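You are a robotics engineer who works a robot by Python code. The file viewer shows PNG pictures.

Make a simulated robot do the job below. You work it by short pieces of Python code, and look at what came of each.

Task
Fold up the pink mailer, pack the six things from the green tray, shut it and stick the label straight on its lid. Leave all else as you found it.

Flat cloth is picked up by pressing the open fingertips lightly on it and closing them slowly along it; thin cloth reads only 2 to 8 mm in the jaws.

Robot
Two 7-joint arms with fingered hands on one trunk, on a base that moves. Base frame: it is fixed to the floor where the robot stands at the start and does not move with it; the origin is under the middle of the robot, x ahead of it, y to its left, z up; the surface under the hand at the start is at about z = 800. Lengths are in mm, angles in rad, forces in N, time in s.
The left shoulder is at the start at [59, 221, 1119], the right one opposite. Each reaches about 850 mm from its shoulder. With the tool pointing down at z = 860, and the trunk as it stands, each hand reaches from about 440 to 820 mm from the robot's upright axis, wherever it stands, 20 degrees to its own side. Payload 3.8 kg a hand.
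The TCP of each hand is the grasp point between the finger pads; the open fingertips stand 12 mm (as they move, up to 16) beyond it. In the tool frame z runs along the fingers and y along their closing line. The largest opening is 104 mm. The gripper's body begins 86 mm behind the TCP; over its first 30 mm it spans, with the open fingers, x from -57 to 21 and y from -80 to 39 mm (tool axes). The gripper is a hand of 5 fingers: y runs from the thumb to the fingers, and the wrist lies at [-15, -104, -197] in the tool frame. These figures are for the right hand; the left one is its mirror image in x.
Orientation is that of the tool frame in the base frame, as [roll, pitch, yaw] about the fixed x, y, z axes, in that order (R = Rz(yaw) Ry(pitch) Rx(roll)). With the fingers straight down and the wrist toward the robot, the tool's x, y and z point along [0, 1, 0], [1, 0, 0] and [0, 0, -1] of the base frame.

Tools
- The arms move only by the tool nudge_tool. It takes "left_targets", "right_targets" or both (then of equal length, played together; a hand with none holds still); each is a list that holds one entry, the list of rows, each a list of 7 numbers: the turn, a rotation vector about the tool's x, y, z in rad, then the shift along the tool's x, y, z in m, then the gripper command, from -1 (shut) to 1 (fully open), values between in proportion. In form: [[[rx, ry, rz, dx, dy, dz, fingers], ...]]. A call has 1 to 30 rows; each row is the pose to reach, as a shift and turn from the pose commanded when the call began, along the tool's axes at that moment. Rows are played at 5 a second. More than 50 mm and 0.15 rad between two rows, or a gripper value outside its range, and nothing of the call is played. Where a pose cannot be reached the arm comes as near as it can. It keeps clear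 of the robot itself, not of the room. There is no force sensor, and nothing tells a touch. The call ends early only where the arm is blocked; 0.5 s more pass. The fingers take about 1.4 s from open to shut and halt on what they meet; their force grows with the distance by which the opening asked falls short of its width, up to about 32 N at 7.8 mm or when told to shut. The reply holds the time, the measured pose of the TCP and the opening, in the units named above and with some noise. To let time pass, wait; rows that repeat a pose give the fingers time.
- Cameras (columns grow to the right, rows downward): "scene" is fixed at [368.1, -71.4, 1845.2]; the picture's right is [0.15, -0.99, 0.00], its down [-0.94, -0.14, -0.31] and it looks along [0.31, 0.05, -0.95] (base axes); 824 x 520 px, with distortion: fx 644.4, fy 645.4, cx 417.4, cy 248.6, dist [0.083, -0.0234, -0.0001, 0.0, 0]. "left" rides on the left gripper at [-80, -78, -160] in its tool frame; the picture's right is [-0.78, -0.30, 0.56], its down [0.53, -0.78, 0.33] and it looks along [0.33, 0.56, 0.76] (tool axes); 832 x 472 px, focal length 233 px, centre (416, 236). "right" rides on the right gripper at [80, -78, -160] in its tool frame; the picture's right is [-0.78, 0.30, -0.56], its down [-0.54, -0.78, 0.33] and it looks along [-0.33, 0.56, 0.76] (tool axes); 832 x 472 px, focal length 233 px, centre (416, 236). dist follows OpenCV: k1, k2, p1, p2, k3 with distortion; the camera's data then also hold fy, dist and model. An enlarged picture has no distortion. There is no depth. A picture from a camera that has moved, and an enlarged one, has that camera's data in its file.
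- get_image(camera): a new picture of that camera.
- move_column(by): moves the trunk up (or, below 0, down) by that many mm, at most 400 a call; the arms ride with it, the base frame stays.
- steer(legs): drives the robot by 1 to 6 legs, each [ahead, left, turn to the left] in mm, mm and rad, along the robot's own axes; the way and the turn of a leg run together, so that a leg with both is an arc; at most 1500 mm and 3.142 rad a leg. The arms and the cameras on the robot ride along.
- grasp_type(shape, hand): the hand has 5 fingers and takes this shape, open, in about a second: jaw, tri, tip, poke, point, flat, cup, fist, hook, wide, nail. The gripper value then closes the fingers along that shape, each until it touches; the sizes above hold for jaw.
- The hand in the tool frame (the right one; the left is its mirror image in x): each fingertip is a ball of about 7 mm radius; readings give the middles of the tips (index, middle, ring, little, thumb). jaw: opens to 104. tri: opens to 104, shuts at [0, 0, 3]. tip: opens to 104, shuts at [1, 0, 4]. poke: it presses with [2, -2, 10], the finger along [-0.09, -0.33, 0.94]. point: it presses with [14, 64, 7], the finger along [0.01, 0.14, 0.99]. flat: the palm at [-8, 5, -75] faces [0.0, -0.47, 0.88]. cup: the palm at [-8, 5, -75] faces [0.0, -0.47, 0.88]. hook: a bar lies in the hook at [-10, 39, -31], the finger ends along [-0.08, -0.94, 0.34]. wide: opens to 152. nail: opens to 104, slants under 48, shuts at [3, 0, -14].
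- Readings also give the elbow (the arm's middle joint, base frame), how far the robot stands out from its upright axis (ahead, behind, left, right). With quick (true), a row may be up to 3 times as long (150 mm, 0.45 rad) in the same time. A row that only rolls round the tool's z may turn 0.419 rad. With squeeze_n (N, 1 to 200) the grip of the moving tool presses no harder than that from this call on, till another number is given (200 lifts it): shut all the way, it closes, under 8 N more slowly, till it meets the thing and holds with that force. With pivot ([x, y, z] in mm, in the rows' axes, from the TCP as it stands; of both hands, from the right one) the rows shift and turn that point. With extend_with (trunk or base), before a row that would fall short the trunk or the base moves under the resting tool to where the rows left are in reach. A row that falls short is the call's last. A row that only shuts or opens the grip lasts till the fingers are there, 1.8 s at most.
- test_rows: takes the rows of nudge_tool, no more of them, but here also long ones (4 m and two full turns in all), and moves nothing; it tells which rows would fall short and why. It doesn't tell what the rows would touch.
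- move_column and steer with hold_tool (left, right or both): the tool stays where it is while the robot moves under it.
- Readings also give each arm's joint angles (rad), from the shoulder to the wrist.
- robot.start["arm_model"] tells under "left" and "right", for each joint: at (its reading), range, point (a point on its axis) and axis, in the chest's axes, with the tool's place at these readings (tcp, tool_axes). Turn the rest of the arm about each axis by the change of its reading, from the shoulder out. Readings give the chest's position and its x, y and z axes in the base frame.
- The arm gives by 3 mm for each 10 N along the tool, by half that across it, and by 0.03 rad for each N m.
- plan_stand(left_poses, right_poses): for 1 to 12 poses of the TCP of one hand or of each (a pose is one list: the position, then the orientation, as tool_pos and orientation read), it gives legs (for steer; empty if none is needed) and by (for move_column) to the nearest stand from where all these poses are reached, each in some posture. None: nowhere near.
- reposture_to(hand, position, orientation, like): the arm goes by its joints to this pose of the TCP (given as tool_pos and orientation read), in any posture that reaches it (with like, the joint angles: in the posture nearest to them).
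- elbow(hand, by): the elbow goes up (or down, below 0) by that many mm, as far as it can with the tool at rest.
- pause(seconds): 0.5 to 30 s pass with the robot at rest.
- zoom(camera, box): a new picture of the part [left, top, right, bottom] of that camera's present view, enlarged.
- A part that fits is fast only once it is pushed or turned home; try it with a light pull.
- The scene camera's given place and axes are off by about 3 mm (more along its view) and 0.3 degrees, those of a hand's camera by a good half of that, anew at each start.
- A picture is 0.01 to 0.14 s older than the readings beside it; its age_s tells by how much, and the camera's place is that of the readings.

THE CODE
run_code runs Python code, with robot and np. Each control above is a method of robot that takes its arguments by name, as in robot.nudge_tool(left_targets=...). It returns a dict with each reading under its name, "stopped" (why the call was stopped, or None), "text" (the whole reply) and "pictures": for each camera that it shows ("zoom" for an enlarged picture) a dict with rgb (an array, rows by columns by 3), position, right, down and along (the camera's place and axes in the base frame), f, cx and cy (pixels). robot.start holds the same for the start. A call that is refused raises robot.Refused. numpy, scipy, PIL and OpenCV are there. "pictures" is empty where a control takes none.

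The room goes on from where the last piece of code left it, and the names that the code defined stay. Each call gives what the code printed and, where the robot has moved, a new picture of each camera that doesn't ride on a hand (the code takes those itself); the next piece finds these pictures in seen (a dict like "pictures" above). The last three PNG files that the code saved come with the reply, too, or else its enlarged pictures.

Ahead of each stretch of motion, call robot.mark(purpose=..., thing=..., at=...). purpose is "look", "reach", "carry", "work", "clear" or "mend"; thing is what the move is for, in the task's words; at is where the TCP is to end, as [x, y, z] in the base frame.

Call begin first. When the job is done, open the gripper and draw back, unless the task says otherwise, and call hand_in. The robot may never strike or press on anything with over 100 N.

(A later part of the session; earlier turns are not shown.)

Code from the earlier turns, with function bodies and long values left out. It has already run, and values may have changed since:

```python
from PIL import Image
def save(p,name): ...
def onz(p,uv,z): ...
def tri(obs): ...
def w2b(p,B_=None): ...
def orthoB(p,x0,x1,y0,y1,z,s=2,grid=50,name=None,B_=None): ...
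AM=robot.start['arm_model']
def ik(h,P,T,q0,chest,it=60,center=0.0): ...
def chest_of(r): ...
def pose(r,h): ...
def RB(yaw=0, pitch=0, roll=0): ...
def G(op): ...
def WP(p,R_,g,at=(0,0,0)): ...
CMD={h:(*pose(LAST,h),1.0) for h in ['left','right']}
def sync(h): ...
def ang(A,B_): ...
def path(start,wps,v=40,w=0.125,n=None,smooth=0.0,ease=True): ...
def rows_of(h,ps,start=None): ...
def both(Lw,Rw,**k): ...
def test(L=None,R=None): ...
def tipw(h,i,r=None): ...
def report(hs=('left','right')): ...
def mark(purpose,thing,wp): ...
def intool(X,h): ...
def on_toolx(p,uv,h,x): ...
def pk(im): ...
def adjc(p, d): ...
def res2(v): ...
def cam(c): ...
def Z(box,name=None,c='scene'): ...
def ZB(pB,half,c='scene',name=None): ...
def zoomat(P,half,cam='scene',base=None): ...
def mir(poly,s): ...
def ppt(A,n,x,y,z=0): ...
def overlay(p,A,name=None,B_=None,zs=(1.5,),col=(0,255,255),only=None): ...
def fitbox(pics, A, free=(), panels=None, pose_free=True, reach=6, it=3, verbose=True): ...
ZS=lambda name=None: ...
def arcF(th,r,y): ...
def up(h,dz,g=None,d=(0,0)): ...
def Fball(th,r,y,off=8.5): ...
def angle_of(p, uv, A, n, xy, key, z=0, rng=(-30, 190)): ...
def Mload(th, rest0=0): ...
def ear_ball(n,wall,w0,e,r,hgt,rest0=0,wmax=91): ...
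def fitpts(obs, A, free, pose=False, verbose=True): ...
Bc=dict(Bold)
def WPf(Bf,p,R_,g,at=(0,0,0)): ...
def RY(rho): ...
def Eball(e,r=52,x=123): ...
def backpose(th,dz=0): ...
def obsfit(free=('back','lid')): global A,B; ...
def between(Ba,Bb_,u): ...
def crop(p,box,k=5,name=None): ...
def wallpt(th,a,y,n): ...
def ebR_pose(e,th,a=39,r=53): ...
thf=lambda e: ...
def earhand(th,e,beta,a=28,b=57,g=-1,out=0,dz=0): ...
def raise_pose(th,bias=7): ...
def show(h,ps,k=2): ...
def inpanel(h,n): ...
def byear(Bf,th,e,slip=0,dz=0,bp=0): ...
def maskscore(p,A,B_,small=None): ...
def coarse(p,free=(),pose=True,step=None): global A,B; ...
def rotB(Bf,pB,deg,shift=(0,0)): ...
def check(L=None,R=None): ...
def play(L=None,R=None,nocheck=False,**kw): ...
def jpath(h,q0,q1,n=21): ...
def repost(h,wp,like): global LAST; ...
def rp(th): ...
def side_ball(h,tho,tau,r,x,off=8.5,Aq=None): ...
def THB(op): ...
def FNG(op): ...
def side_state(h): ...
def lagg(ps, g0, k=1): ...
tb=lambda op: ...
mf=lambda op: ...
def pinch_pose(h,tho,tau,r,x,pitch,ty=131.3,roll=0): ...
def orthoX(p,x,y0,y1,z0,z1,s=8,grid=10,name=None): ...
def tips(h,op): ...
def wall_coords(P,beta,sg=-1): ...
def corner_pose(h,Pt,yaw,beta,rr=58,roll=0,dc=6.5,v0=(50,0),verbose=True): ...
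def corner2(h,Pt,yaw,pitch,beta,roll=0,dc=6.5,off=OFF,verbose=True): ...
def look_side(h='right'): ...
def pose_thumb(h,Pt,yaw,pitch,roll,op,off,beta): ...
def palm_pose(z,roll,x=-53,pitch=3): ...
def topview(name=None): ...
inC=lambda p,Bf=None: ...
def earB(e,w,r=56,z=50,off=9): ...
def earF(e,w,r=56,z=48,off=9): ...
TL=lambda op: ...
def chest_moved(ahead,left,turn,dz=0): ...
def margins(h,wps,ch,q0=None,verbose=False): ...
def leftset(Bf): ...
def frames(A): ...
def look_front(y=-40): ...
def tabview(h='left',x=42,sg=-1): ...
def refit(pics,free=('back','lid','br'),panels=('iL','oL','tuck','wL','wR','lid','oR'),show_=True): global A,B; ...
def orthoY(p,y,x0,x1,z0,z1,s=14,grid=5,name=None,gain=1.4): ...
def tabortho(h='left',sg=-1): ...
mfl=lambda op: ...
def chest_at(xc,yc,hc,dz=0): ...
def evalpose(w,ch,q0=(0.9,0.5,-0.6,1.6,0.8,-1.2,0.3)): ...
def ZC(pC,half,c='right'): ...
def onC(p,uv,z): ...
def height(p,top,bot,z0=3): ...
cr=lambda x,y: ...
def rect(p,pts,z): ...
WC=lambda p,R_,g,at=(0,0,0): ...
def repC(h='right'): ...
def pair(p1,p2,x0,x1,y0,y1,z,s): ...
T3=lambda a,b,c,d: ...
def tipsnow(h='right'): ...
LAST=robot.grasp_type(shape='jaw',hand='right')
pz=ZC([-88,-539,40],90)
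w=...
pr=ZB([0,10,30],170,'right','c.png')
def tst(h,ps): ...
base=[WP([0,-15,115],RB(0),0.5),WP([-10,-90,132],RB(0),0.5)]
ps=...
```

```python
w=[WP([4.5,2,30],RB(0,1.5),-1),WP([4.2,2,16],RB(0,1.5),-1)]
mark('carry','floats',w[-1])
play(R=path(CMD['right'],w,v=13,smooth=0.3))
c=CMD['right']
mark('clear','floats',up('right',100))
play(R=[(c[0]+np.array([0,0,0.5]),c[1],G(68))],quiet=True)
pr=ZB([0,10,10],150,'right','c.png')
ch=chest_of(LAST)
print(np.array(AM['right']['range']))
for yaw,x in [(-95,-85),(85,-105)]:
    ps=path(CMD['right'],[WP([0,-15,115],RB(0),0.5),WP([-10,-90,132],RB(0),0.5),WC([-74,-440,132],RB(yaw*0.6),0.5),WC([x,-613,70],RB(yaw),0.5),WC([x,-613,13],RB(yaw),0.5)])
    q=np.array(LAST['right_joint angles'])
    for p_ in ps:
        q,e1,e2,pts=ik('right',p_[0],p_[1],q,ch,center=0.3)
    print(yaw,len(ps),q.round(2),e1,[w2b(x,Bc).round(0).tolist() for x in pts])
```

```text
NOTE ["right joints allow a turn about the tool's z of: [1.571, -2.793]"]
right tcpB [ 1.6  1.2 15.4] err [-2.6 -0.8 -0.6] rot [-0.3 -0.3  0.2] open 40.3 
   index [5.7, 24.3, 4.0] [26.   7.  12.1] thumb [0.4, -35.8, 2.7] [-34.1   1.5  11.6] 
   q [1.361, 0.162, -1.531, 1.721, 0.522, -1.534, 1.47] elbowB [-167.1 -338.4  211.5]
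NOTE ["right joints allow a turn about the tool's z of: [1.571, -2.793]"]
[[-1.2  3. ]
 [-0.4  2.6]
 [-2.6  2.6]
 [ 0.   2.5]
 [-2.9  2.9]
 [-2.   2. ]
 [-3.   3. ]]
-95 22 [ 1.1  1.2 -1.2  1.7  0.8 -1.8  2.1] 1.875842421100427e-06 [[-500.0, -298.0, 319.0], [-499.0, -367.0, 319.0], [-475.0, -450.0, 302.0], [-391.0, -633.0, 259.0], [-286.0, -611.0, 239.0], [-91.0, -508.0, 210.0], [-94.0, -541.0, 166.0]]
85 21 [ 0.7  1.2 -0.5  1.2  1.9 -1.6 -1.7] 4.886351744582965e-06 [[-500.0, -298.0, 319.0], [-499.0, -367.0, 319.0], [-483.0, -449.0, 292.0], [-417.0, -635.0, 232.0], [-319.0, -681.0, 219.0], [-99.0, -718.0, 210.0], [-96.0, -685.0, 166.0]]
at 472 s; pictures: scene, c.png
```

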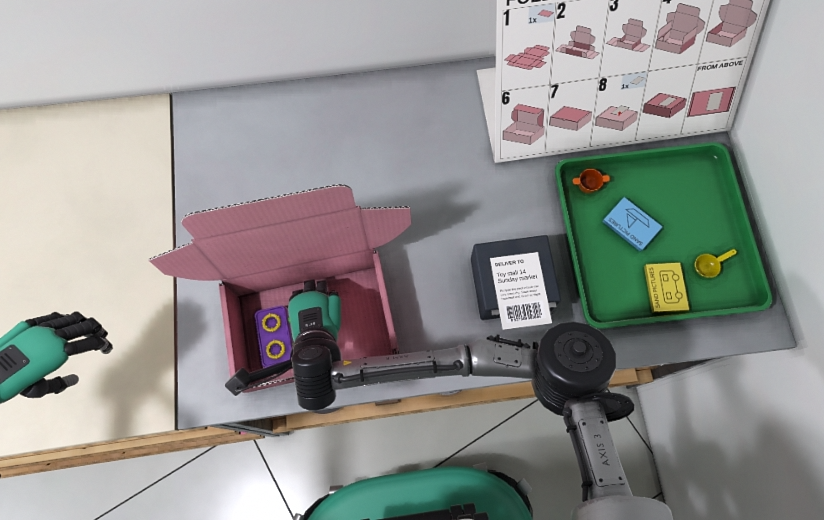

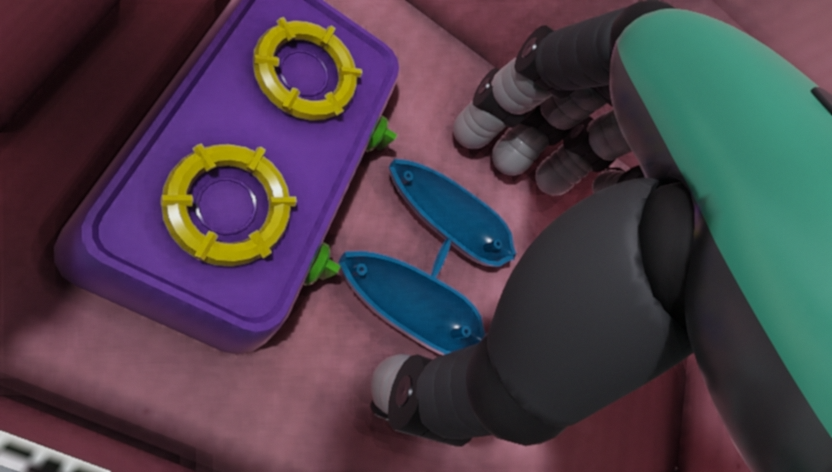

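```python
g=G(70)
w=[WP([4,2,60],RB(0,1.5),G(68)),WP([0,-15,118],RB(-2,1.5),g),WP([-12,-90,135],RB(-15,1.5),g),WC([-78,-440,132],RB(-72,1.5),g),WC([-84,-600,85],RB(-95,1.5),g),WC([-84,-614,55],RB(-95,1.5),g)]
mark('reach','yellow box',WC([-85,-614,13],RB(-95),g))
ps=path(CMD['right'],w,v=44,smooth=0.6);print(len(ps))
play(R=ps,quiet=True,squeeze_n=200)
repC()
pz=ZC([-97,-616,8],110);save(pz,'b.png')
ps_=ZC([-97,-616,10],70,'scene');save(ps_,'c.png')
i2=orthoB(ps_,-160,-30,-700,-560,12,s=4,grid=10,B_=Bc)
i1=orthoB(pz,-160,-30,-700,-560,12,s=4,grid=10,B_=Bc)
Image.fromarray(np.hstack([i1,i2])).save('a.png')
```

```text
19
NOTE ["right joints allow a turn about the tool's z of: [1.047, -4.712]"]
tcpC [ -85.2 -613.7   56. ] err [-1.2  0.3  1. ] open 68.9 tips [[-83.0, -655.0, 53.0], [-100.0, -654.0, 54.0], [-116.0, -654.0, 57.0], [-131.0, -651.0, 69.0], [-81.0, -572.0, 52.0]] 
  elbowC [-385. -638.  318.] q [1.796, 1.267, -1.824, 1.784, 0.993, -1.765, 2.185]
at 476 s; pictures: scene, b.png, c.png, a.png
```

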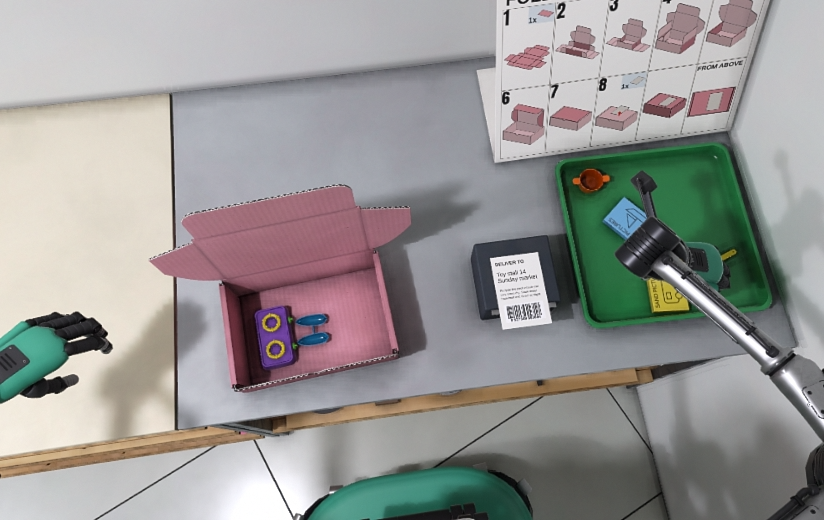

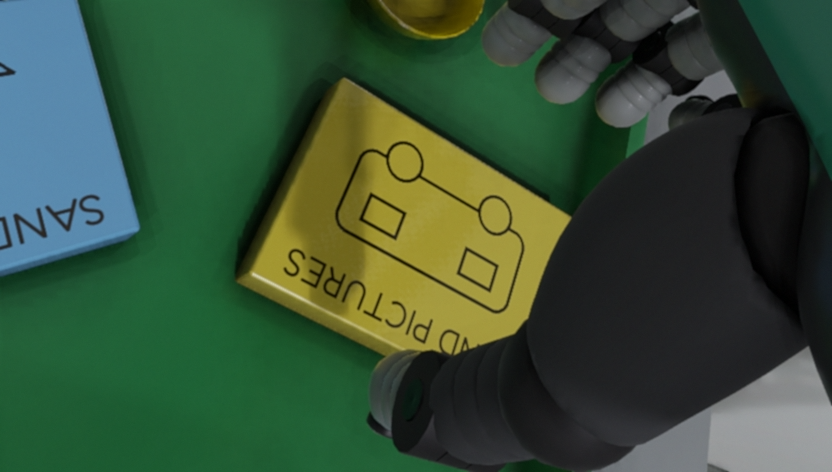

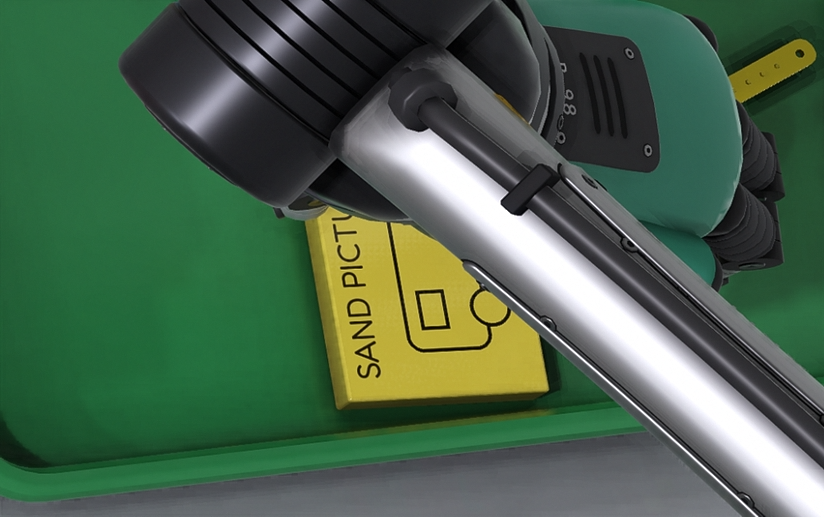

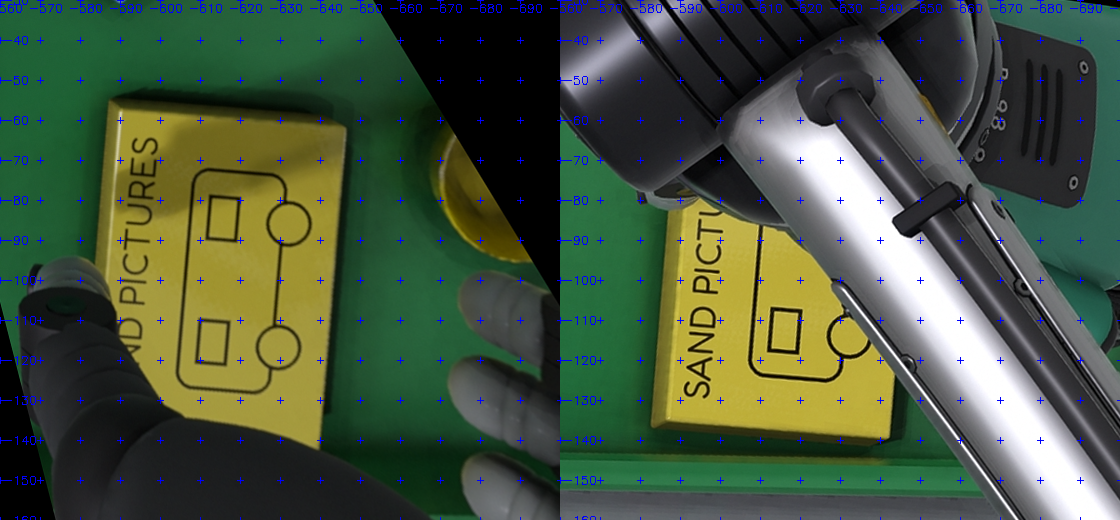

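```python
Ry=RB(-95,1)
w=[WC([-84.5,-615.8,32],Ry,g),WC([-84.5,-615.8,13.4],Ry,g)]
mark('reach','yellow box',w[-1])
play(R=path(CMD['right'],w,v=14,smooth=0.3),quiet=True)
repC();print([w2b(tipw('right',i),Bc).round(1) for i in (0,1,4)])
c=CMD['right']
play(R=[(c[0],c[1],-1)],quiet=True,squeeze_n=12)
repC();print(LAST['right_fingertips'],[w2b(tipw('right',i),Bc).round(1) for i in (0,1,4)])
pz=ZC([-97,-616,8],130);save(pz,'b.png')
```

```text
NOTE ["right joints allow a turn about the tool's z of: [1.047, -4.538]"]
tcpC [ -85.4 -615.6   15.8] err [-0.9  0.2  2.4] open 68.9 tips [[-83.0, -657.0, 13.0], [-100.0, -656.0, 13.0], [-116.0, -656.0, 16.0], [-131.0, -653.0, 29.0], [-81.0, -574.0, 12.0]] 
  elbowC [-381. -635.  309.] q [1.726, 1.237, -1.866, 1.737, 0.974, -1.669, 2.231]
[array([ -83.5, -657.2,   12.7]), array([-100.2, -655.9,   13.2]), array([ -81.3, -573.6,   12.2])]
NOTE ["right joints allow a turn about the tool's z of: [1.047, -4.538]"]
tcpC [ -85.4 -615.4   16.2] err [-0.9  0.4  2.8] open 50.7 tips [[-82.0, -647.0, 12.0], [-100.0, -645.0, 13.0], [-117.0, -643.0, 17.0], [-132.0, -654.0, 28.0], [-81.0, -580.0, 12.0]] 
  elbowC [-378. -638.  310.] q [1.726, 1.239, -1.864, 1.738, 0.974, -1.669, 2.231]
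[[6.1, 31.0, 4.7], [-11.5, 30.5, 3.4], [-28.7, 30.3, -0.1], [-43.1, 42.5, -11.2], [1.3, -35.4, 4.0]] [array([ -82.1, -646.9,   12.1]), array([ -99.6, -644.8,   13.4]), array([ -81. , -580.4,   11.5])]
at 479 s; pictures: scene, b.png
```

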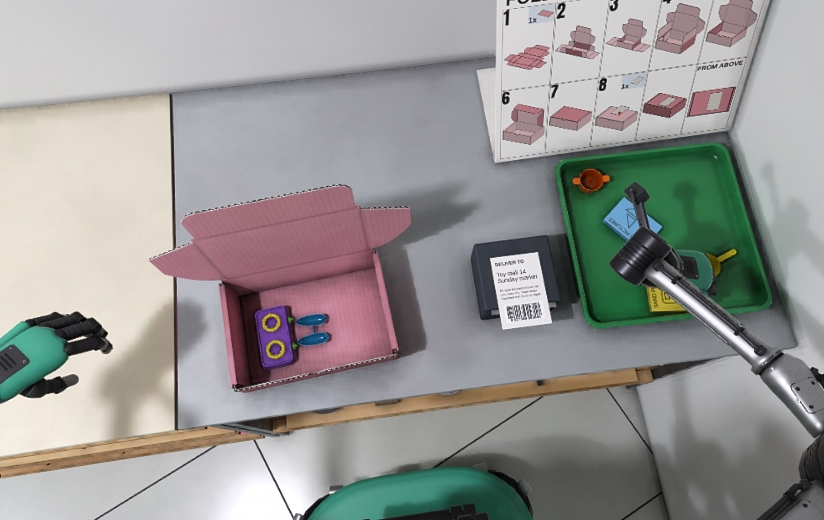

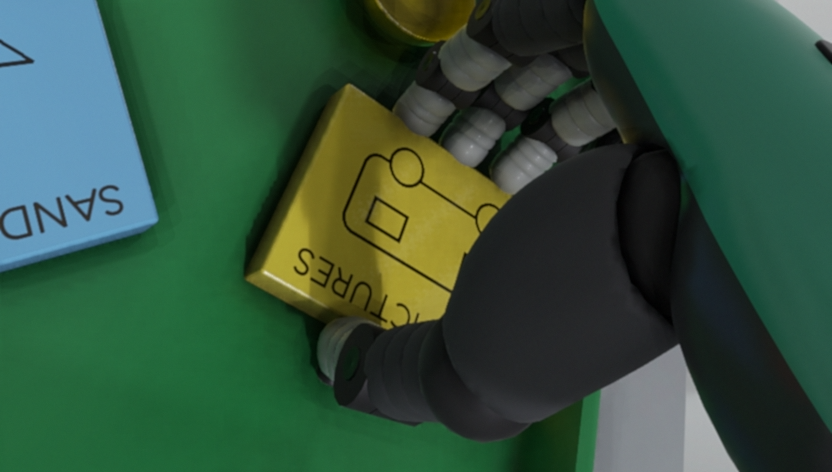

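```python
w=WC([-81,-615.8,48],Ry,-1)
mark('carry','yellow box',WP([6,-54,16],RB(0),-1))
play(R=path(CMD['right'],[w],n=5),quiet=True)
repC();print(LAST['right_fingertips'])
pz=ZC([-94,-616,43],130);save(pz,'b.png')
```

```text
NOTE ["right joints allow a turn about the tool's z of: [1.222, -4.538]"]
tcpC [ -81.9 -616.1   50.1] err [-0.9 -0.3  2.1] open 50.2 tips [[-79.0, -648.0, 46.0], [-96.0, -646.0, 47.0], [-111.0, -644.0, 51.0], [-129.0, -654.0, 62.0], [-78.0, -582.0, 47.0]] 
  elbowC [-385. -637.  317.] q [1.772, 1.258, -1.819, 1.758, 0.991, -1.738, 2.18]
[[6.1, 31.0, 4.7], [-11.5, 30.5, 3.4], [-26.7, 30.8, 0.1], [-43.1, 42.5, -11.2], [0.4, -34.4, 2.4]]
at 480 s; pictures: scene, b.png
```

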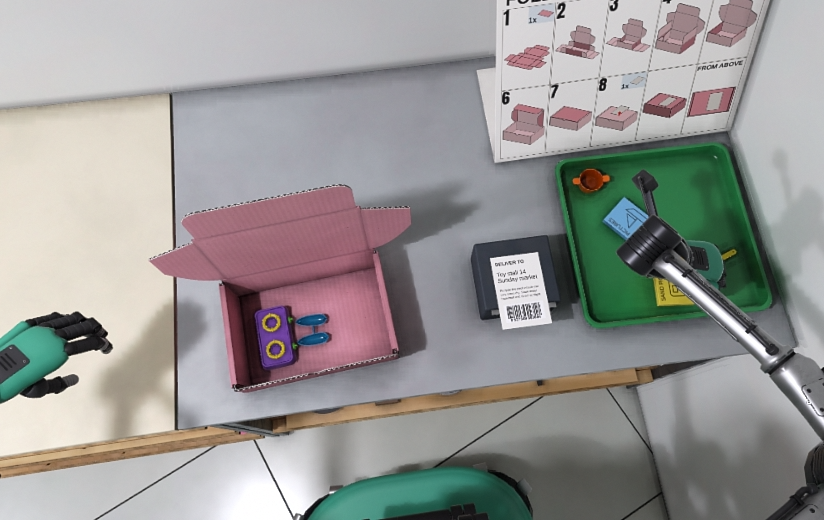

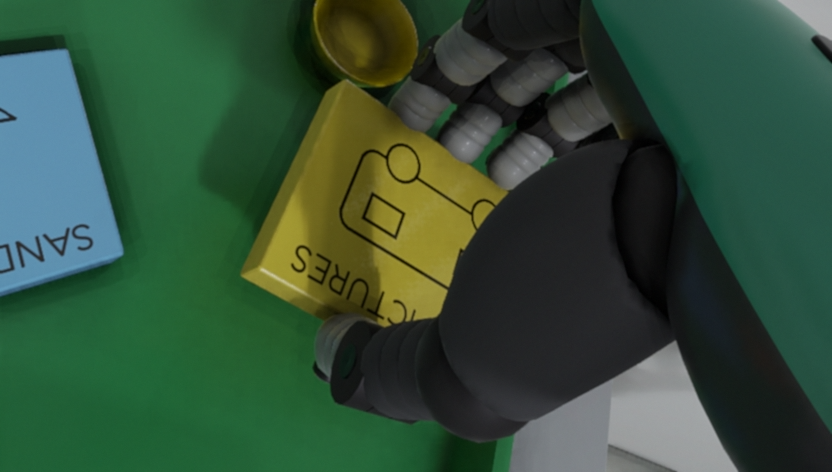

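```python
w=[WC([-80,-590,105],RB(-92,1),-1),WC([-78,-440,135],RB(-70,1),-1),WP([-12,-100,135],RB(-10,1),-1),WP([2,-56,118],RB(0,1),-1),WP([7,-52,55],RB(0,1),-1)]
ps=path(CMD['right'],w,v=34,w=0.11,smooth=0.7);print(len(ps))
play(R=ps)
pr=ZB([0,-40,30],170,'right','c.png')
pl=ZB([0,-40,50],110,'left','b.png')
```

```text
22
NOTE ["right joints allow a turn about the tool's z of: [1.92, -3.84]"]
right tcpB [  6.1 -51.1  56.5] err [-0.9  0.9  1.5] rot [-0.1 -0.   0.2] open 49.6 
   index [6.1, 31.0, 4.7] [ 37.2 -44.9  52.3] thumb [0.4, -34.4, 2.4] [-28.2 -50.8  53.5] 
   q [1.78, 0.312, -1.805, 1.878, 0.857, -1.347, 1.644] elbowB [-157.7 -382.7  324. ]
at 485 s; pictures: scene, c.png, b.png
```

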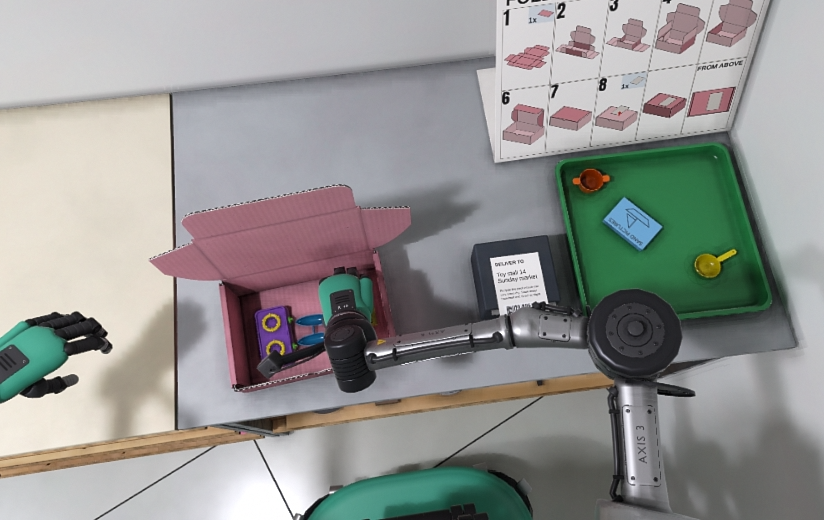

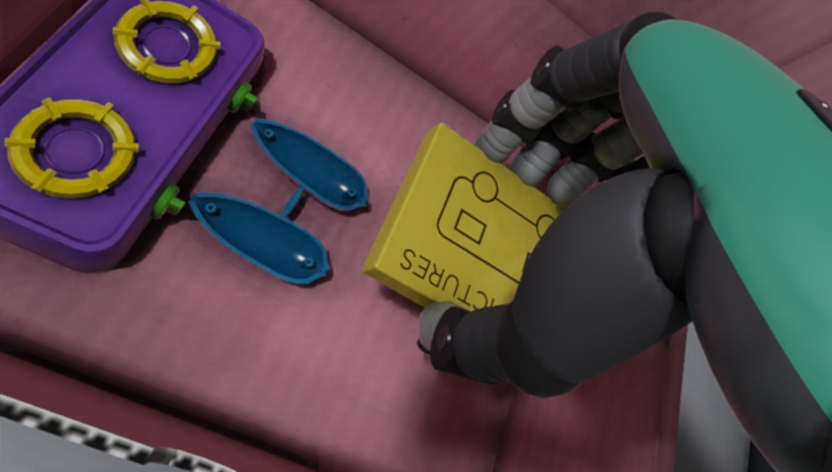

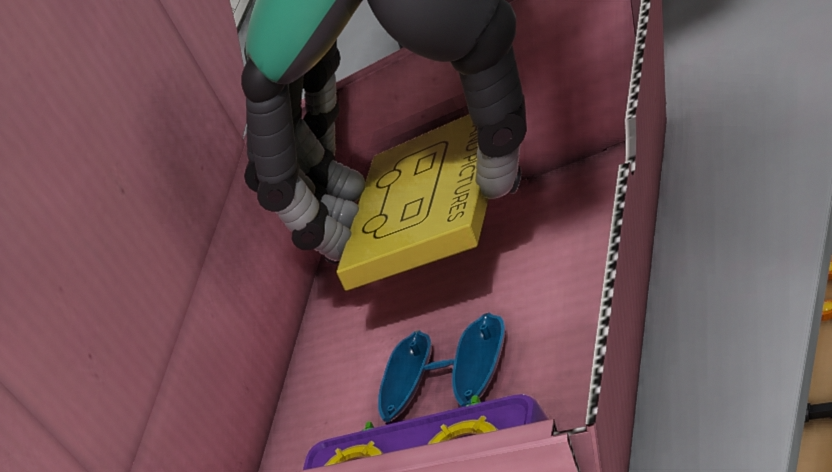

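```python
for nm,uv,z in [('yel far',(441,124),53),('yel near',(372,266),53),('blunt far',(369,204),11),('blunt near',(329,275),11)]:
    print(nm,w2b(onz(pr,np.array(uv,float),800+z)).round(1))
X,res=tri([(pr,np.array([441,124.])),(pl,np.array([337,271.]))]);print(w2b(X),res)
X,res=tri([(pr,np.array([372,266.])),(pl,np.array([471,226.]))]);print(w2b(X),res)
X,res=tri([(pr,np.array([369,204.])),(pl,np.array([416,330.]))]);print(w2b(X),res)
```

```text
yel far [ 31.5 -23.9  53. ]
yel near [-24.7 -22.4  53. ]
blunt far [  9.8 -23.8  11. ]
blunt near [-21.1 -22.2  11. ]
[ 27.7 -22.   59.2] [0.4 0.4]
[-27.1 -20.6  59.1] [0.4 0.4]
[  7.7 -22.5  16.3] [0.2 0.2]
at 485 s; pictures: none, as the robot has not moved
```

```python
w=[WP([7,-55.5,35],RB(0,1),-1),WP([7,-55.5,15.6],RB(0,1),-1)]
mark('carry','yellow box',w[-1])
play(R=path(CMD['right'],w,v=13,smooth=0.3))
c=CMD['right']
mark('clear','yellow box',up('right',100))
play(R=[(c[0]+np.array([0,0,1.0]),c[1],G(74))],quiet=True)
pr=ZB([0,-40,10],170,'right','c.png')
for yaw in (40,-50):
    print(yaw,tst('right',[WP([0,-54,115],RB(0),0.5),WP([-10,-90,132],RB(0),0.5),WC([-74,-440,132],RB(yaw/2),0.5),WC([18,-588,70],RB(yaw),0.5),WC([18,-588,13],RB(yaw),0.5)]))
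```

```text
NOTE ["right joints allow a turn about the tool's z of: [1.92, -1.047]"]
right tcpB [  5.3 -56.2  15. ] err [-1.7 -0.7 -0.6] rot [-0.1 -0.   0.2] open 49.4 
   index [6.1, 31.0, 4.7] [ 36.3 -50.   10.8] thumb [0.4, -34.4, 2.4] [-29.1 -55.9  12. ] 
   q [1.707, 0.307, -1.854, 1.85, 0.764, -1.307, 1.674] elbowB [-156.7 -384.3  305.6]
NOTE ["right joints allow a turn about the tool's z of: [1.92, -1.047]"]
40 every row is in reach
-50 every row is in reach
at 488 s; pictures: scene, c.png
```

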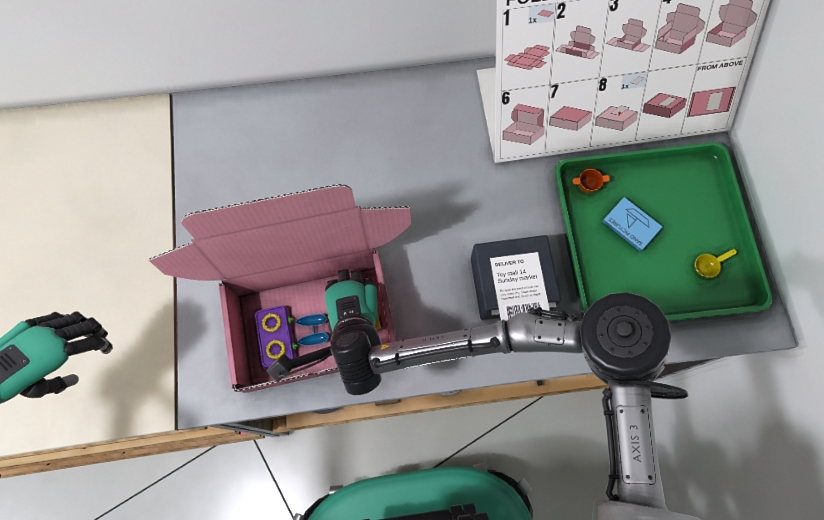

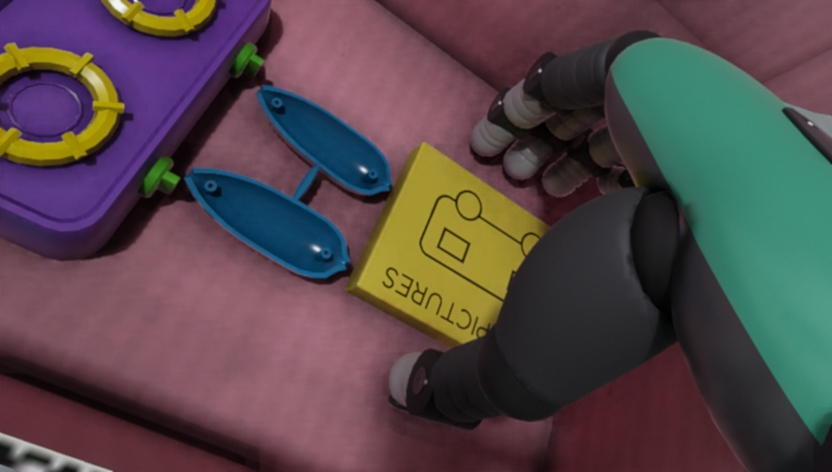

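```python
g=G(72);Rb=RB(-50,1)
cb=np.array([18,-587.,0])+6*np.array([np.cos(np.radians(40)),np.sin(np.radians(40)),0])
w=[WP([6,-55,65],RB(0,1),G(74)),WP([0,-58,118],RB(-2,1),g),WP([-14,-105,135],RB(-10,1),g),WC([-72,-400,135],RB(-36,1),g),WC([cb[0]-6,cb[1]+14,88],Rb,g),WC([cb[0]+1,cb[1],55],Rb,g)]
mark('reach','blue box',WC([cb[0],cb[1],14],Rb,g))
ps=path(CMD['right'],w,v=44,smooth=0.6);print(len(ps))
play(R=ps,quiet=True,squeeze_n=200)
repC()
pz=ZC([18,-588,8],120);save(pz,'b.png')
ps_=ZC([18,-588,10],70,'scene')
i2=orthoB(ps_,-50,130,-660,-490,13,s=3.5,grid=10,B_=Bc)
i1=orthoB(pz,-50,130,-660,-490,13,s=3.5,grid=10,B_=Bc)
Image.fromarray(np.hstack([i1,i2])).save('a.png')
save(Z([80,80,520,500]),'c.png')
```

```text
17
NOTE ["right joints allow a turn about the tool's z of: [1.571, -2.269]"]
tcpC [  22.5 -585.8   55.5] err [-1.1 -2.7  0.5] open 72.9 tips [[55.0, -615.0, 52.0], [42.0, -627.0, 52.0], [29.0, -637.0, 56.0], [19.0, -649.0, 71.0], [-6.0, -552.0, 52.0]] 
  elbowC [-359. -627.  320.] q [1.806, 1.178, -1.841, 1.628, 0.902, -1.246, 1.508]
at 491 s; pictures: scene, b.png, a.png, c.png
```

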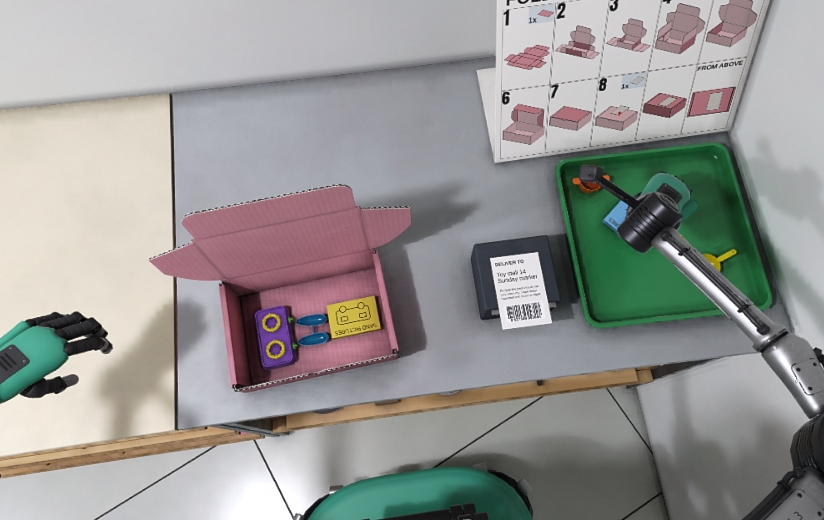

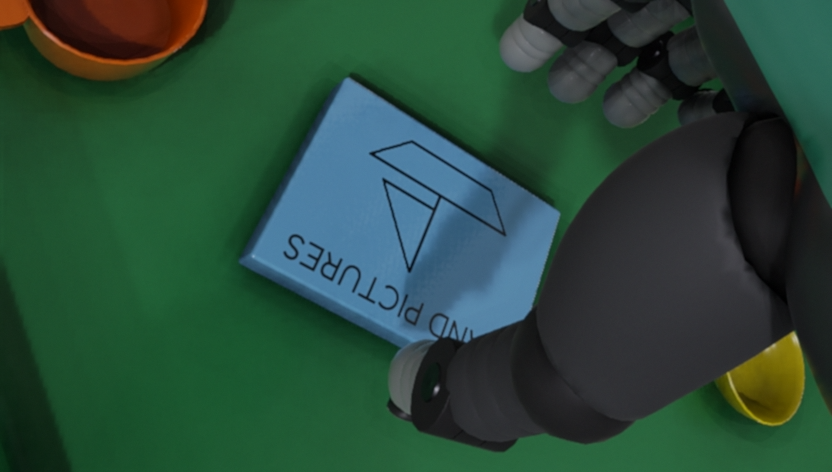

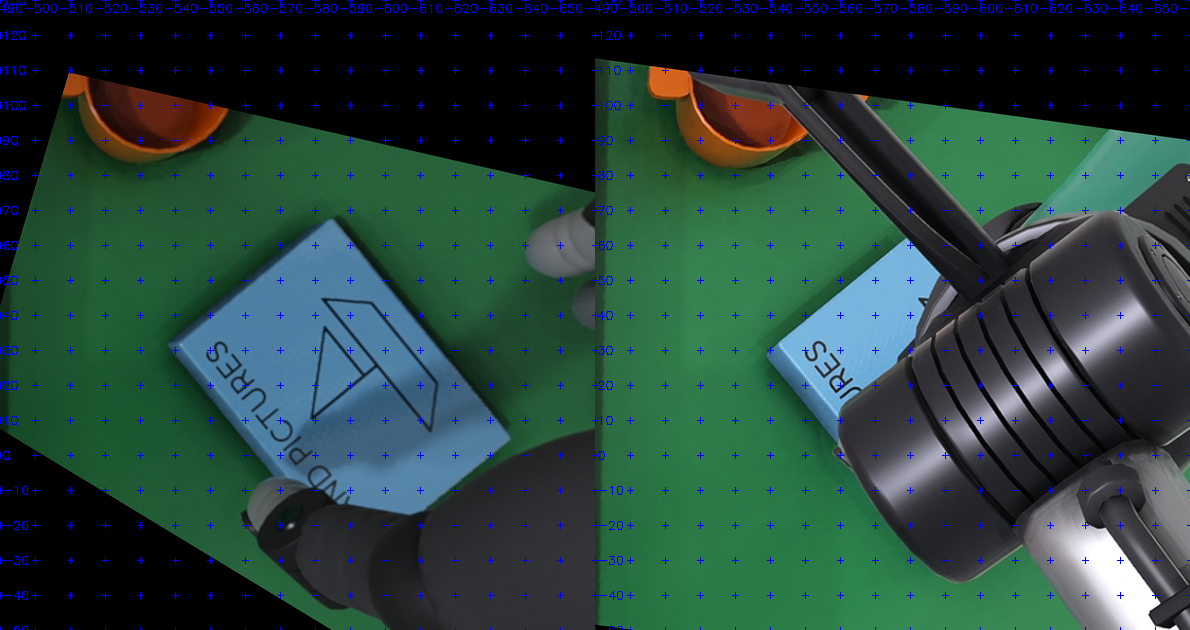

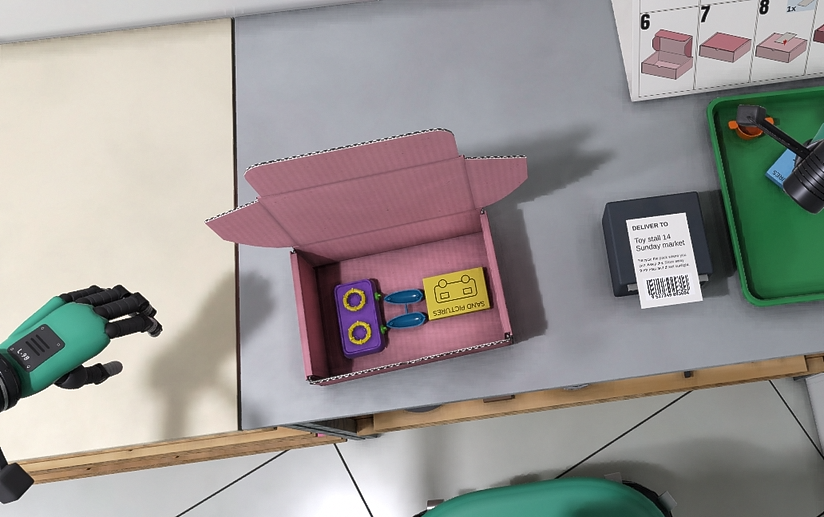

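```python
Rb=RB(-50.5,1)
w=[WC([24,-582.8,32],Rb,g),WC([24,-582.8,13.6],Rb,g)]
mark('reach','blue box',w[-1])
play(R=path(CMD['right'],w,v=14,smooth=0.3),quiet=True)
repC();print([w2b(tipw('right',i),Bc).round(1) for i in (0,1,4)])
c=CMD['right']
play(R=[(c[0],c[1],-1)],quiet=True,squeeze_n=12)
repC();print(LAST['right_fingertips'],[w2b(tipw('right',i),Bc).round(1) for i in (0,1,4)])
zpick=w2b(pose(LAST,'right')[0])[2]
if 46<LAST['right_opening']<60:
    mark('carry','blue box',WP([7,-53,26],RB(0),-1))
    play(R=path(CMD['right'],[WC([22,-582,48],Rb,-1)],n=5),quiet=True)
    repC()
pz=ZC([18,-588,43],130);save(pz,'b.png')
```

```text
NOTE ["right joints allow a turn about the tool's z of: [1.571, -2.269]"]
tcpC [  22.3 -584.    16.2] err [-1.7 -1.2  2.6] open 72.9 tips [[54.0, -613.0, 13.0], [41.0, -625.0, 13.0], [28.0, -635.0, 17.0], [18.0, -647.0, 32.0], [-6.0, -550.0, 12.0]] 
  elbowC [-355. -622.  308.] q [1.726, 1.145, -1.855, 1.593, 0.855, -1.187, 1.578]
[array([  54.2, -613.1,   13.1]), array([  41.1, -625. ,   13.1]), array([  -5.7, -550.4,   12.2])]
NOTE ["right joints allow a turn about the tool's z of: [1.571, -2.269]"]
tcpC [  22.8 -583.8   16. ] err [-1.2 -1.   2.4] open 48.1 tips [[47.0, -603.0, 13.0], [33.0, -614.0, 12.0], [20.0, -625.0, 16.0], [7.0, -632.0, 29.0], [1.0, -557.0, 11.0]] 
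  elbowC [-352. -619.  309.] q [1.726, 1.143, -1.855, 1.592, 0.853, -1.187, 1.58]
[[6.1, 30.0, 3.5], [-11.1, 29.9, 4.6], [-28.2, 29.9, 0.5], [-42.6, 27.4, -12.2], [0.3, -34.1, 4.0]] [array([  46.7, -603. ,   13.1]), array([  33.4, -614. ,   12. ]), array([   1.3, -557.4,   11.3])]
NOTE ["right joints allow a turn about the tool's z of: [1.745, -2.443]"]
tcpC [  20.7 -583.3   49.2] err [-1.3 -1.3  1.2] open 47.6 tips [[45.0, -603.0, 46.0], [31.0, -613.0, 45.0], [18.0, -623.0, 50.0], [5.0, -630.0, 62.0], [-2.0, -556.0, 45.0]] 
  elbowC [-361. -628.  319.] q [1.791, 1.171, -1.848, 1.63, 0.89, -1.243, 1.538]
at 496 s; pictures: scene, b.png
```

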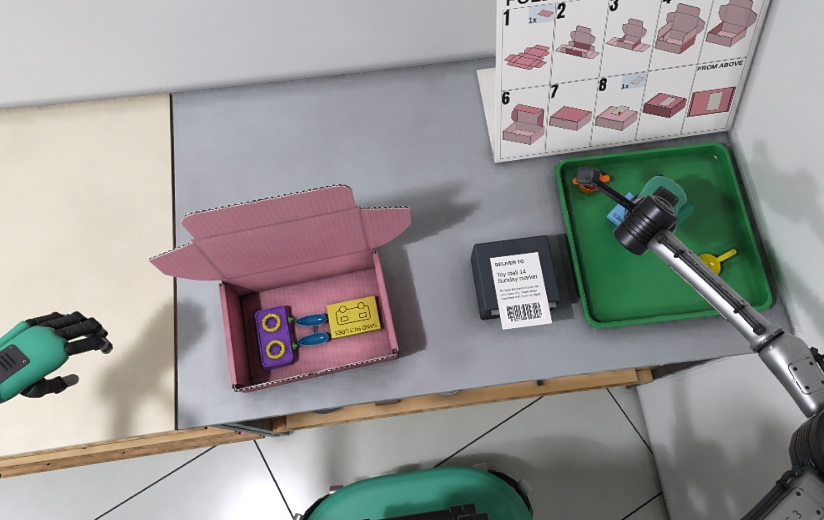

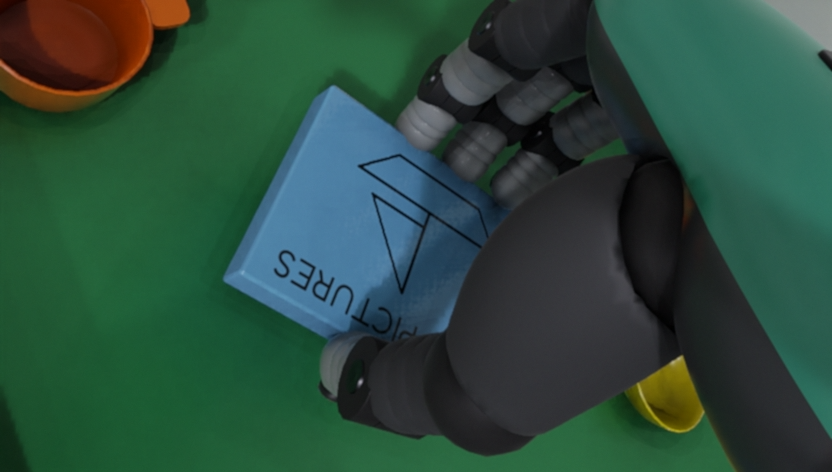

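```python
w=[WC([8,-560,105],RB(-48,1),-1),WC([-72,-400,135],RB(-34,1),-1),WP([-14,-105,135],RB(-8,1),-1),WP([2,-56,118],RB(0,1),-1),WP([7,-53.5,60],RB(0,1),-1),WP([7,-53.5,29],RB(0,1),-1)]
ps=path(CMD['right'],w,v=34,w=0.11,smooth=0.6)
ps+=[WP([7,-53.5,27.4],RB(0,1),-1)];print(len(ps))
play(R=ps)
pr=ZB([0,-40,30],170,'right','c.png')
pl=ZB([0,-50,25],90,'left','b.png')
```

```text
22
NOTE ["right joints allow a turn about the tool's z of: [1.92, -1.047]"]
right tcpB [  5.3 -52.9  28. ] err [-1.7  0.6  0.6] rot [-0.1  0.1  0.1] open 48.1 
   index [6.1, 30.0, 3.5] [ 35.4 -46.8  25. ] thumb [0.3, -35.7, 3.3] [-30.3 -52.7  24.1] 
   q [1.744, 0.307, -1.843, 1.862, 0.805, -1.318, 1.672] elbowB [-154.7 -383.   310.9]
at 501 s; pictures: scene, c.png, b.png
```

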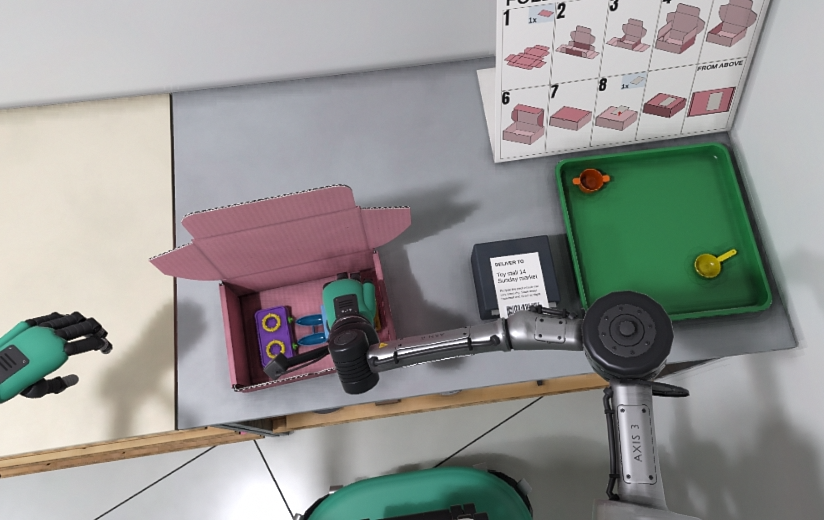

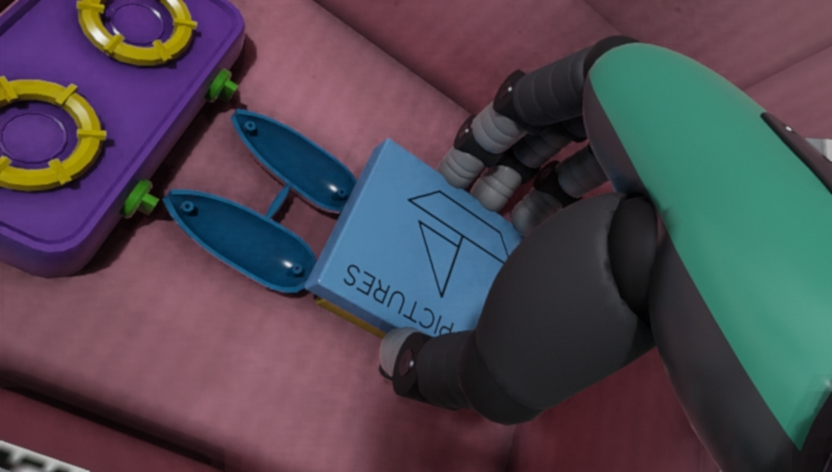

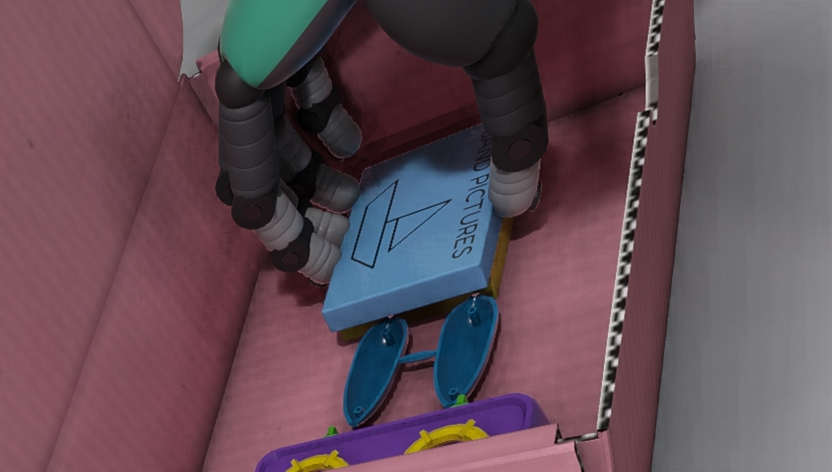

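```python
c=CMD['right']
mark('clear','blue box',up('right',100))
play(R=[(c[0],c[1],G(72))],quiet=True)
g=G(60);Rp=RB(12,1)
w=[WP([6,-53.5,70],RB(0,1),G(72)),WP([0,-58,118],RB(0,1),G(68)),WP([-14,-105,135],RB(2,1),G(64)),WC([-76,-430,135],RB(8,1),g),WC([-72,-660,92],Rp,g),WC([-70,-686,58],Rp,g)]
mark('reach','pan',WC([-71,-688,16],Rp,g))
ps=path(CMD['right'],w,v=44,smooth=0.6);print(len(ps))
q=np.array(LAST['right_joint angles']);ch=chest_of(LAST)
for p_ in ps: q,e1,e2,pts=ik('right',p_[0],p_[1],q,ch,center=0.3)
print([w2b(x,Bc).round(0).tolist() for x in pts])
play(R=ps,quiet=True,squeeze_n=200)
repC()
pz=ZC([-68,-700,10],80);save(pz,'b.png')
ps_=ZC([-68,-700,10],60,'scene')
i2=orthoB(ps_,-120,-20,-760,-650,15,s=5,grid=10,B_=Bc)
i1=orthoB(pz,-120,-20,-760,-650,15,s=5,grid=10,B_=Bc)
Image.fromarray(np.hstack([i1,i2])).save('a.png')
save(Z([80,80,520,500]),'c.png')
```

```text
NOTE ["right joints allow a turn about the tool's z of: [1.92, -1.047]"]
18
[[-499.0, -299.0, 319.0], [-499.0, -368.0, 319.0], [-504.0, -456.0, 325.0], [-486.0, -661.0, 330.0], [-388.0, -701.0, 307.0], [-172.0, -723.0, 253.0], [-139.0, -716.0, 210.0]]
NOTE ["right joints allow a turn about the tool's z of: [3.491, -1.396]"]
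tcpC [ -72.1 -687.1   60.5] err [-2.1 -1.1  2.5] open 60.1 tips [[-37.0, -673.0, 58.0], [-33.0, -690.0, 57.0], [-29.0, -706.0, 61.0], [-25.0, -721.0, 74.0], [-109.0, -695.0, 56.0]] 
  elbowC [-494. -659.  312.] q [1.857, 1.649, -1.855, 1.539, 1.843, -0.775, -0.45]
at 506 s; pictures: scene, b.png, a.png, c.png
```

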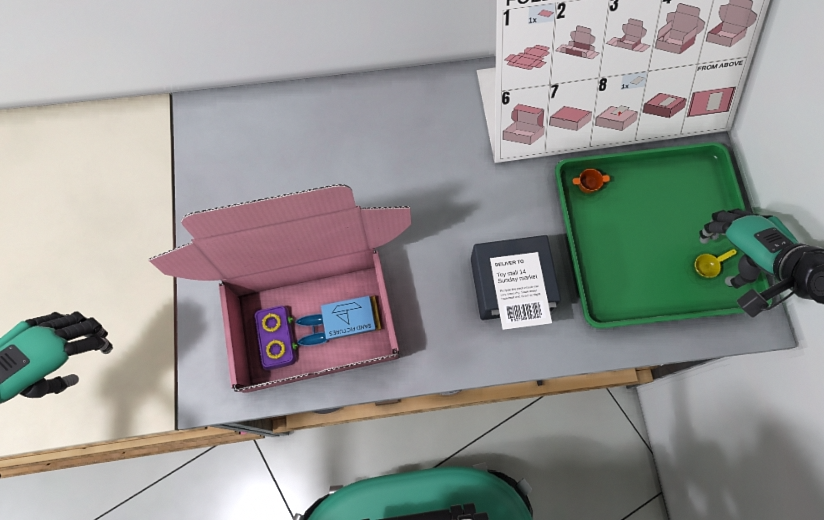

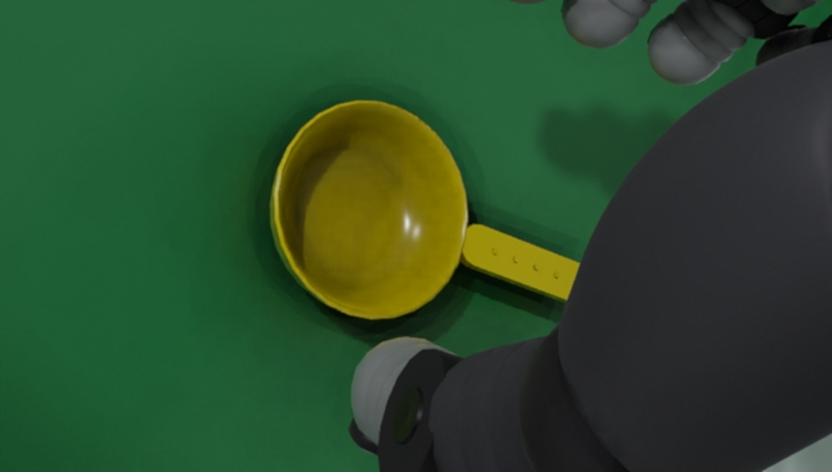

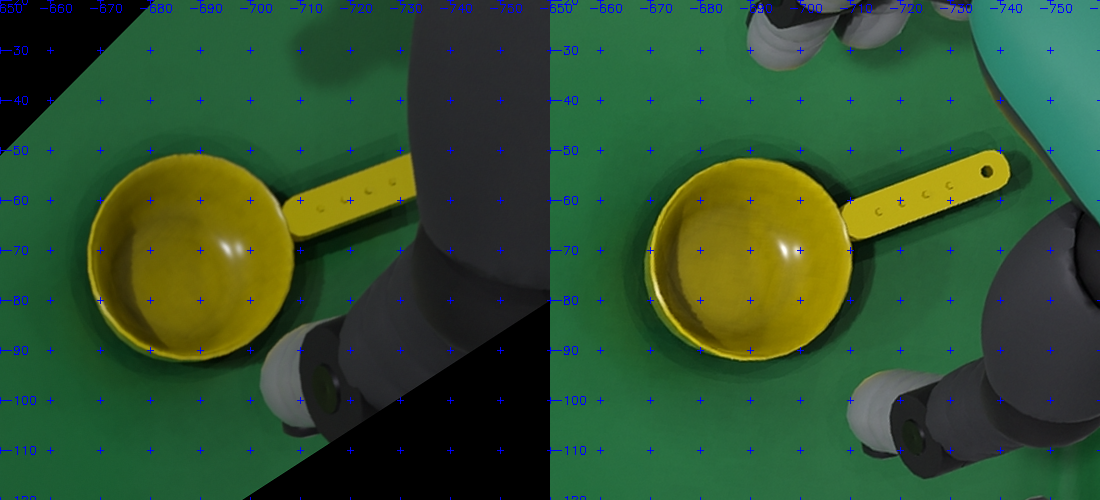

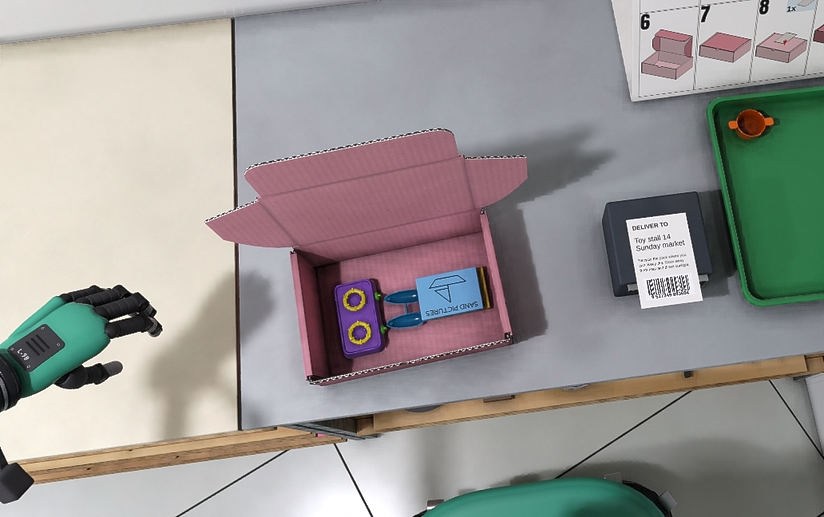

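```python
w=[WC([-69.7,-685.2,34],Rp,g),WC([-69.7,-685.2,14.4],Rp,g)]
mark('reach','pan',w[-1])
play(R=path(CMD['right'],w,v=14,smooth=0.3),quiet=True)
repC();print([w2b(tipw('right',i),Bc).round(1) for i in (0,1,4)])
c=CMD['right']
play(R=[(c[0],c[1],-1)],quiet=True,squeeze_n=6)
repC();print(LAST['right_fingertips'],[w2b(tipw('right',i),Bc).round(1) for i in (0,1,4)])
zpick=w2b(pose(LAST,'right')[0])[2]
pz=ZC([-70,-690,12],90);save(pz,'a.png')
if 28<LAST['right_opening']<46:
    mark('carry','pan',WP([7,-45,37],RB(0),-1))
    play(R=path(CMD['right'],[WC([-70,-683,48],Rp,-1)],n=5),quiet=True)
    repC()
pz=ZC([-70,-688,45],90);save(pz,'b.png')
```

```text
NOTE ["right joints allow a turn about the tool's z of: [3.316, -1.396]"]
tcpC [ -71.8 -686.6   15.3] err [-2.1 -1.4  0.9] open 60.1 tips [[-36.0, -673.0, 13.0], [-33.0, -690.0, 11.0], [-29.0, -706.0, 16.0], [-25.0, -721.0, 28.0], [-109.0, -694.0, 11.0]] 
  elbowC [-481. -661.  309.] q [1.778, 1.611, -1.916, 1.501, 1.916, -0.646, -0.517]
[array([ -36.4, -672.9,   12.6]), array([ -32.5, -689.5,   11.3]), array([-109. , -694.5,   11.1])]
NOTE ["right joints allow a turn about the tool's z of: [3.316, -1.396]"]
tcpC [ -71.8 -686.6   15.4] err [-2.1 -1.4  1. ] open 29.7 tips [[-54.0, -677.0, 12.0], [-49.0, -693.0, 12.0], [-51.0, -710.0, 15.0], [-46.0, -725.0, 27.0], [-96.0, -692.0, 12.0]] 
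  elbowC [-481. -661.  309.] q [1.778, 1.611, -1.915, 1.501, 1.915, -0.646, -0.515]
[[6.0, 19.3, 3.7], [-10.7, 20.9, 4.2], [-27.6, 15.5, 0.7], [-42.6, 17.8, -11.0], [0.1, -24.4, 3.1]] [array([ -54. , -676.8,   12. ]), array([ -49. , -692.8,   11.6]), array([ -95.6, -691.5,   11.8])]
NOTE ["right joints allow a turn about the tool's z of: [3.491, -1.396]"]
tcpC [ -71.2 -684.    48.4] err [-1.2 -1.   0.4] open 27.0 tips [[-55.0, -675.0, 45.0], [-50.0, -691.0, 45.0], [-51.0, -708.0, 49.0], [-48.0, -723.0, 60.0], [-94.0, -689.0, 45.0]] 
  elbowC [-492. -662.  311.] q [1.808, 1.644, -1.843, 1.541, 1.85, -0.738, -0.454]
at 511 s; pictures: scene, a.png, b.png
```

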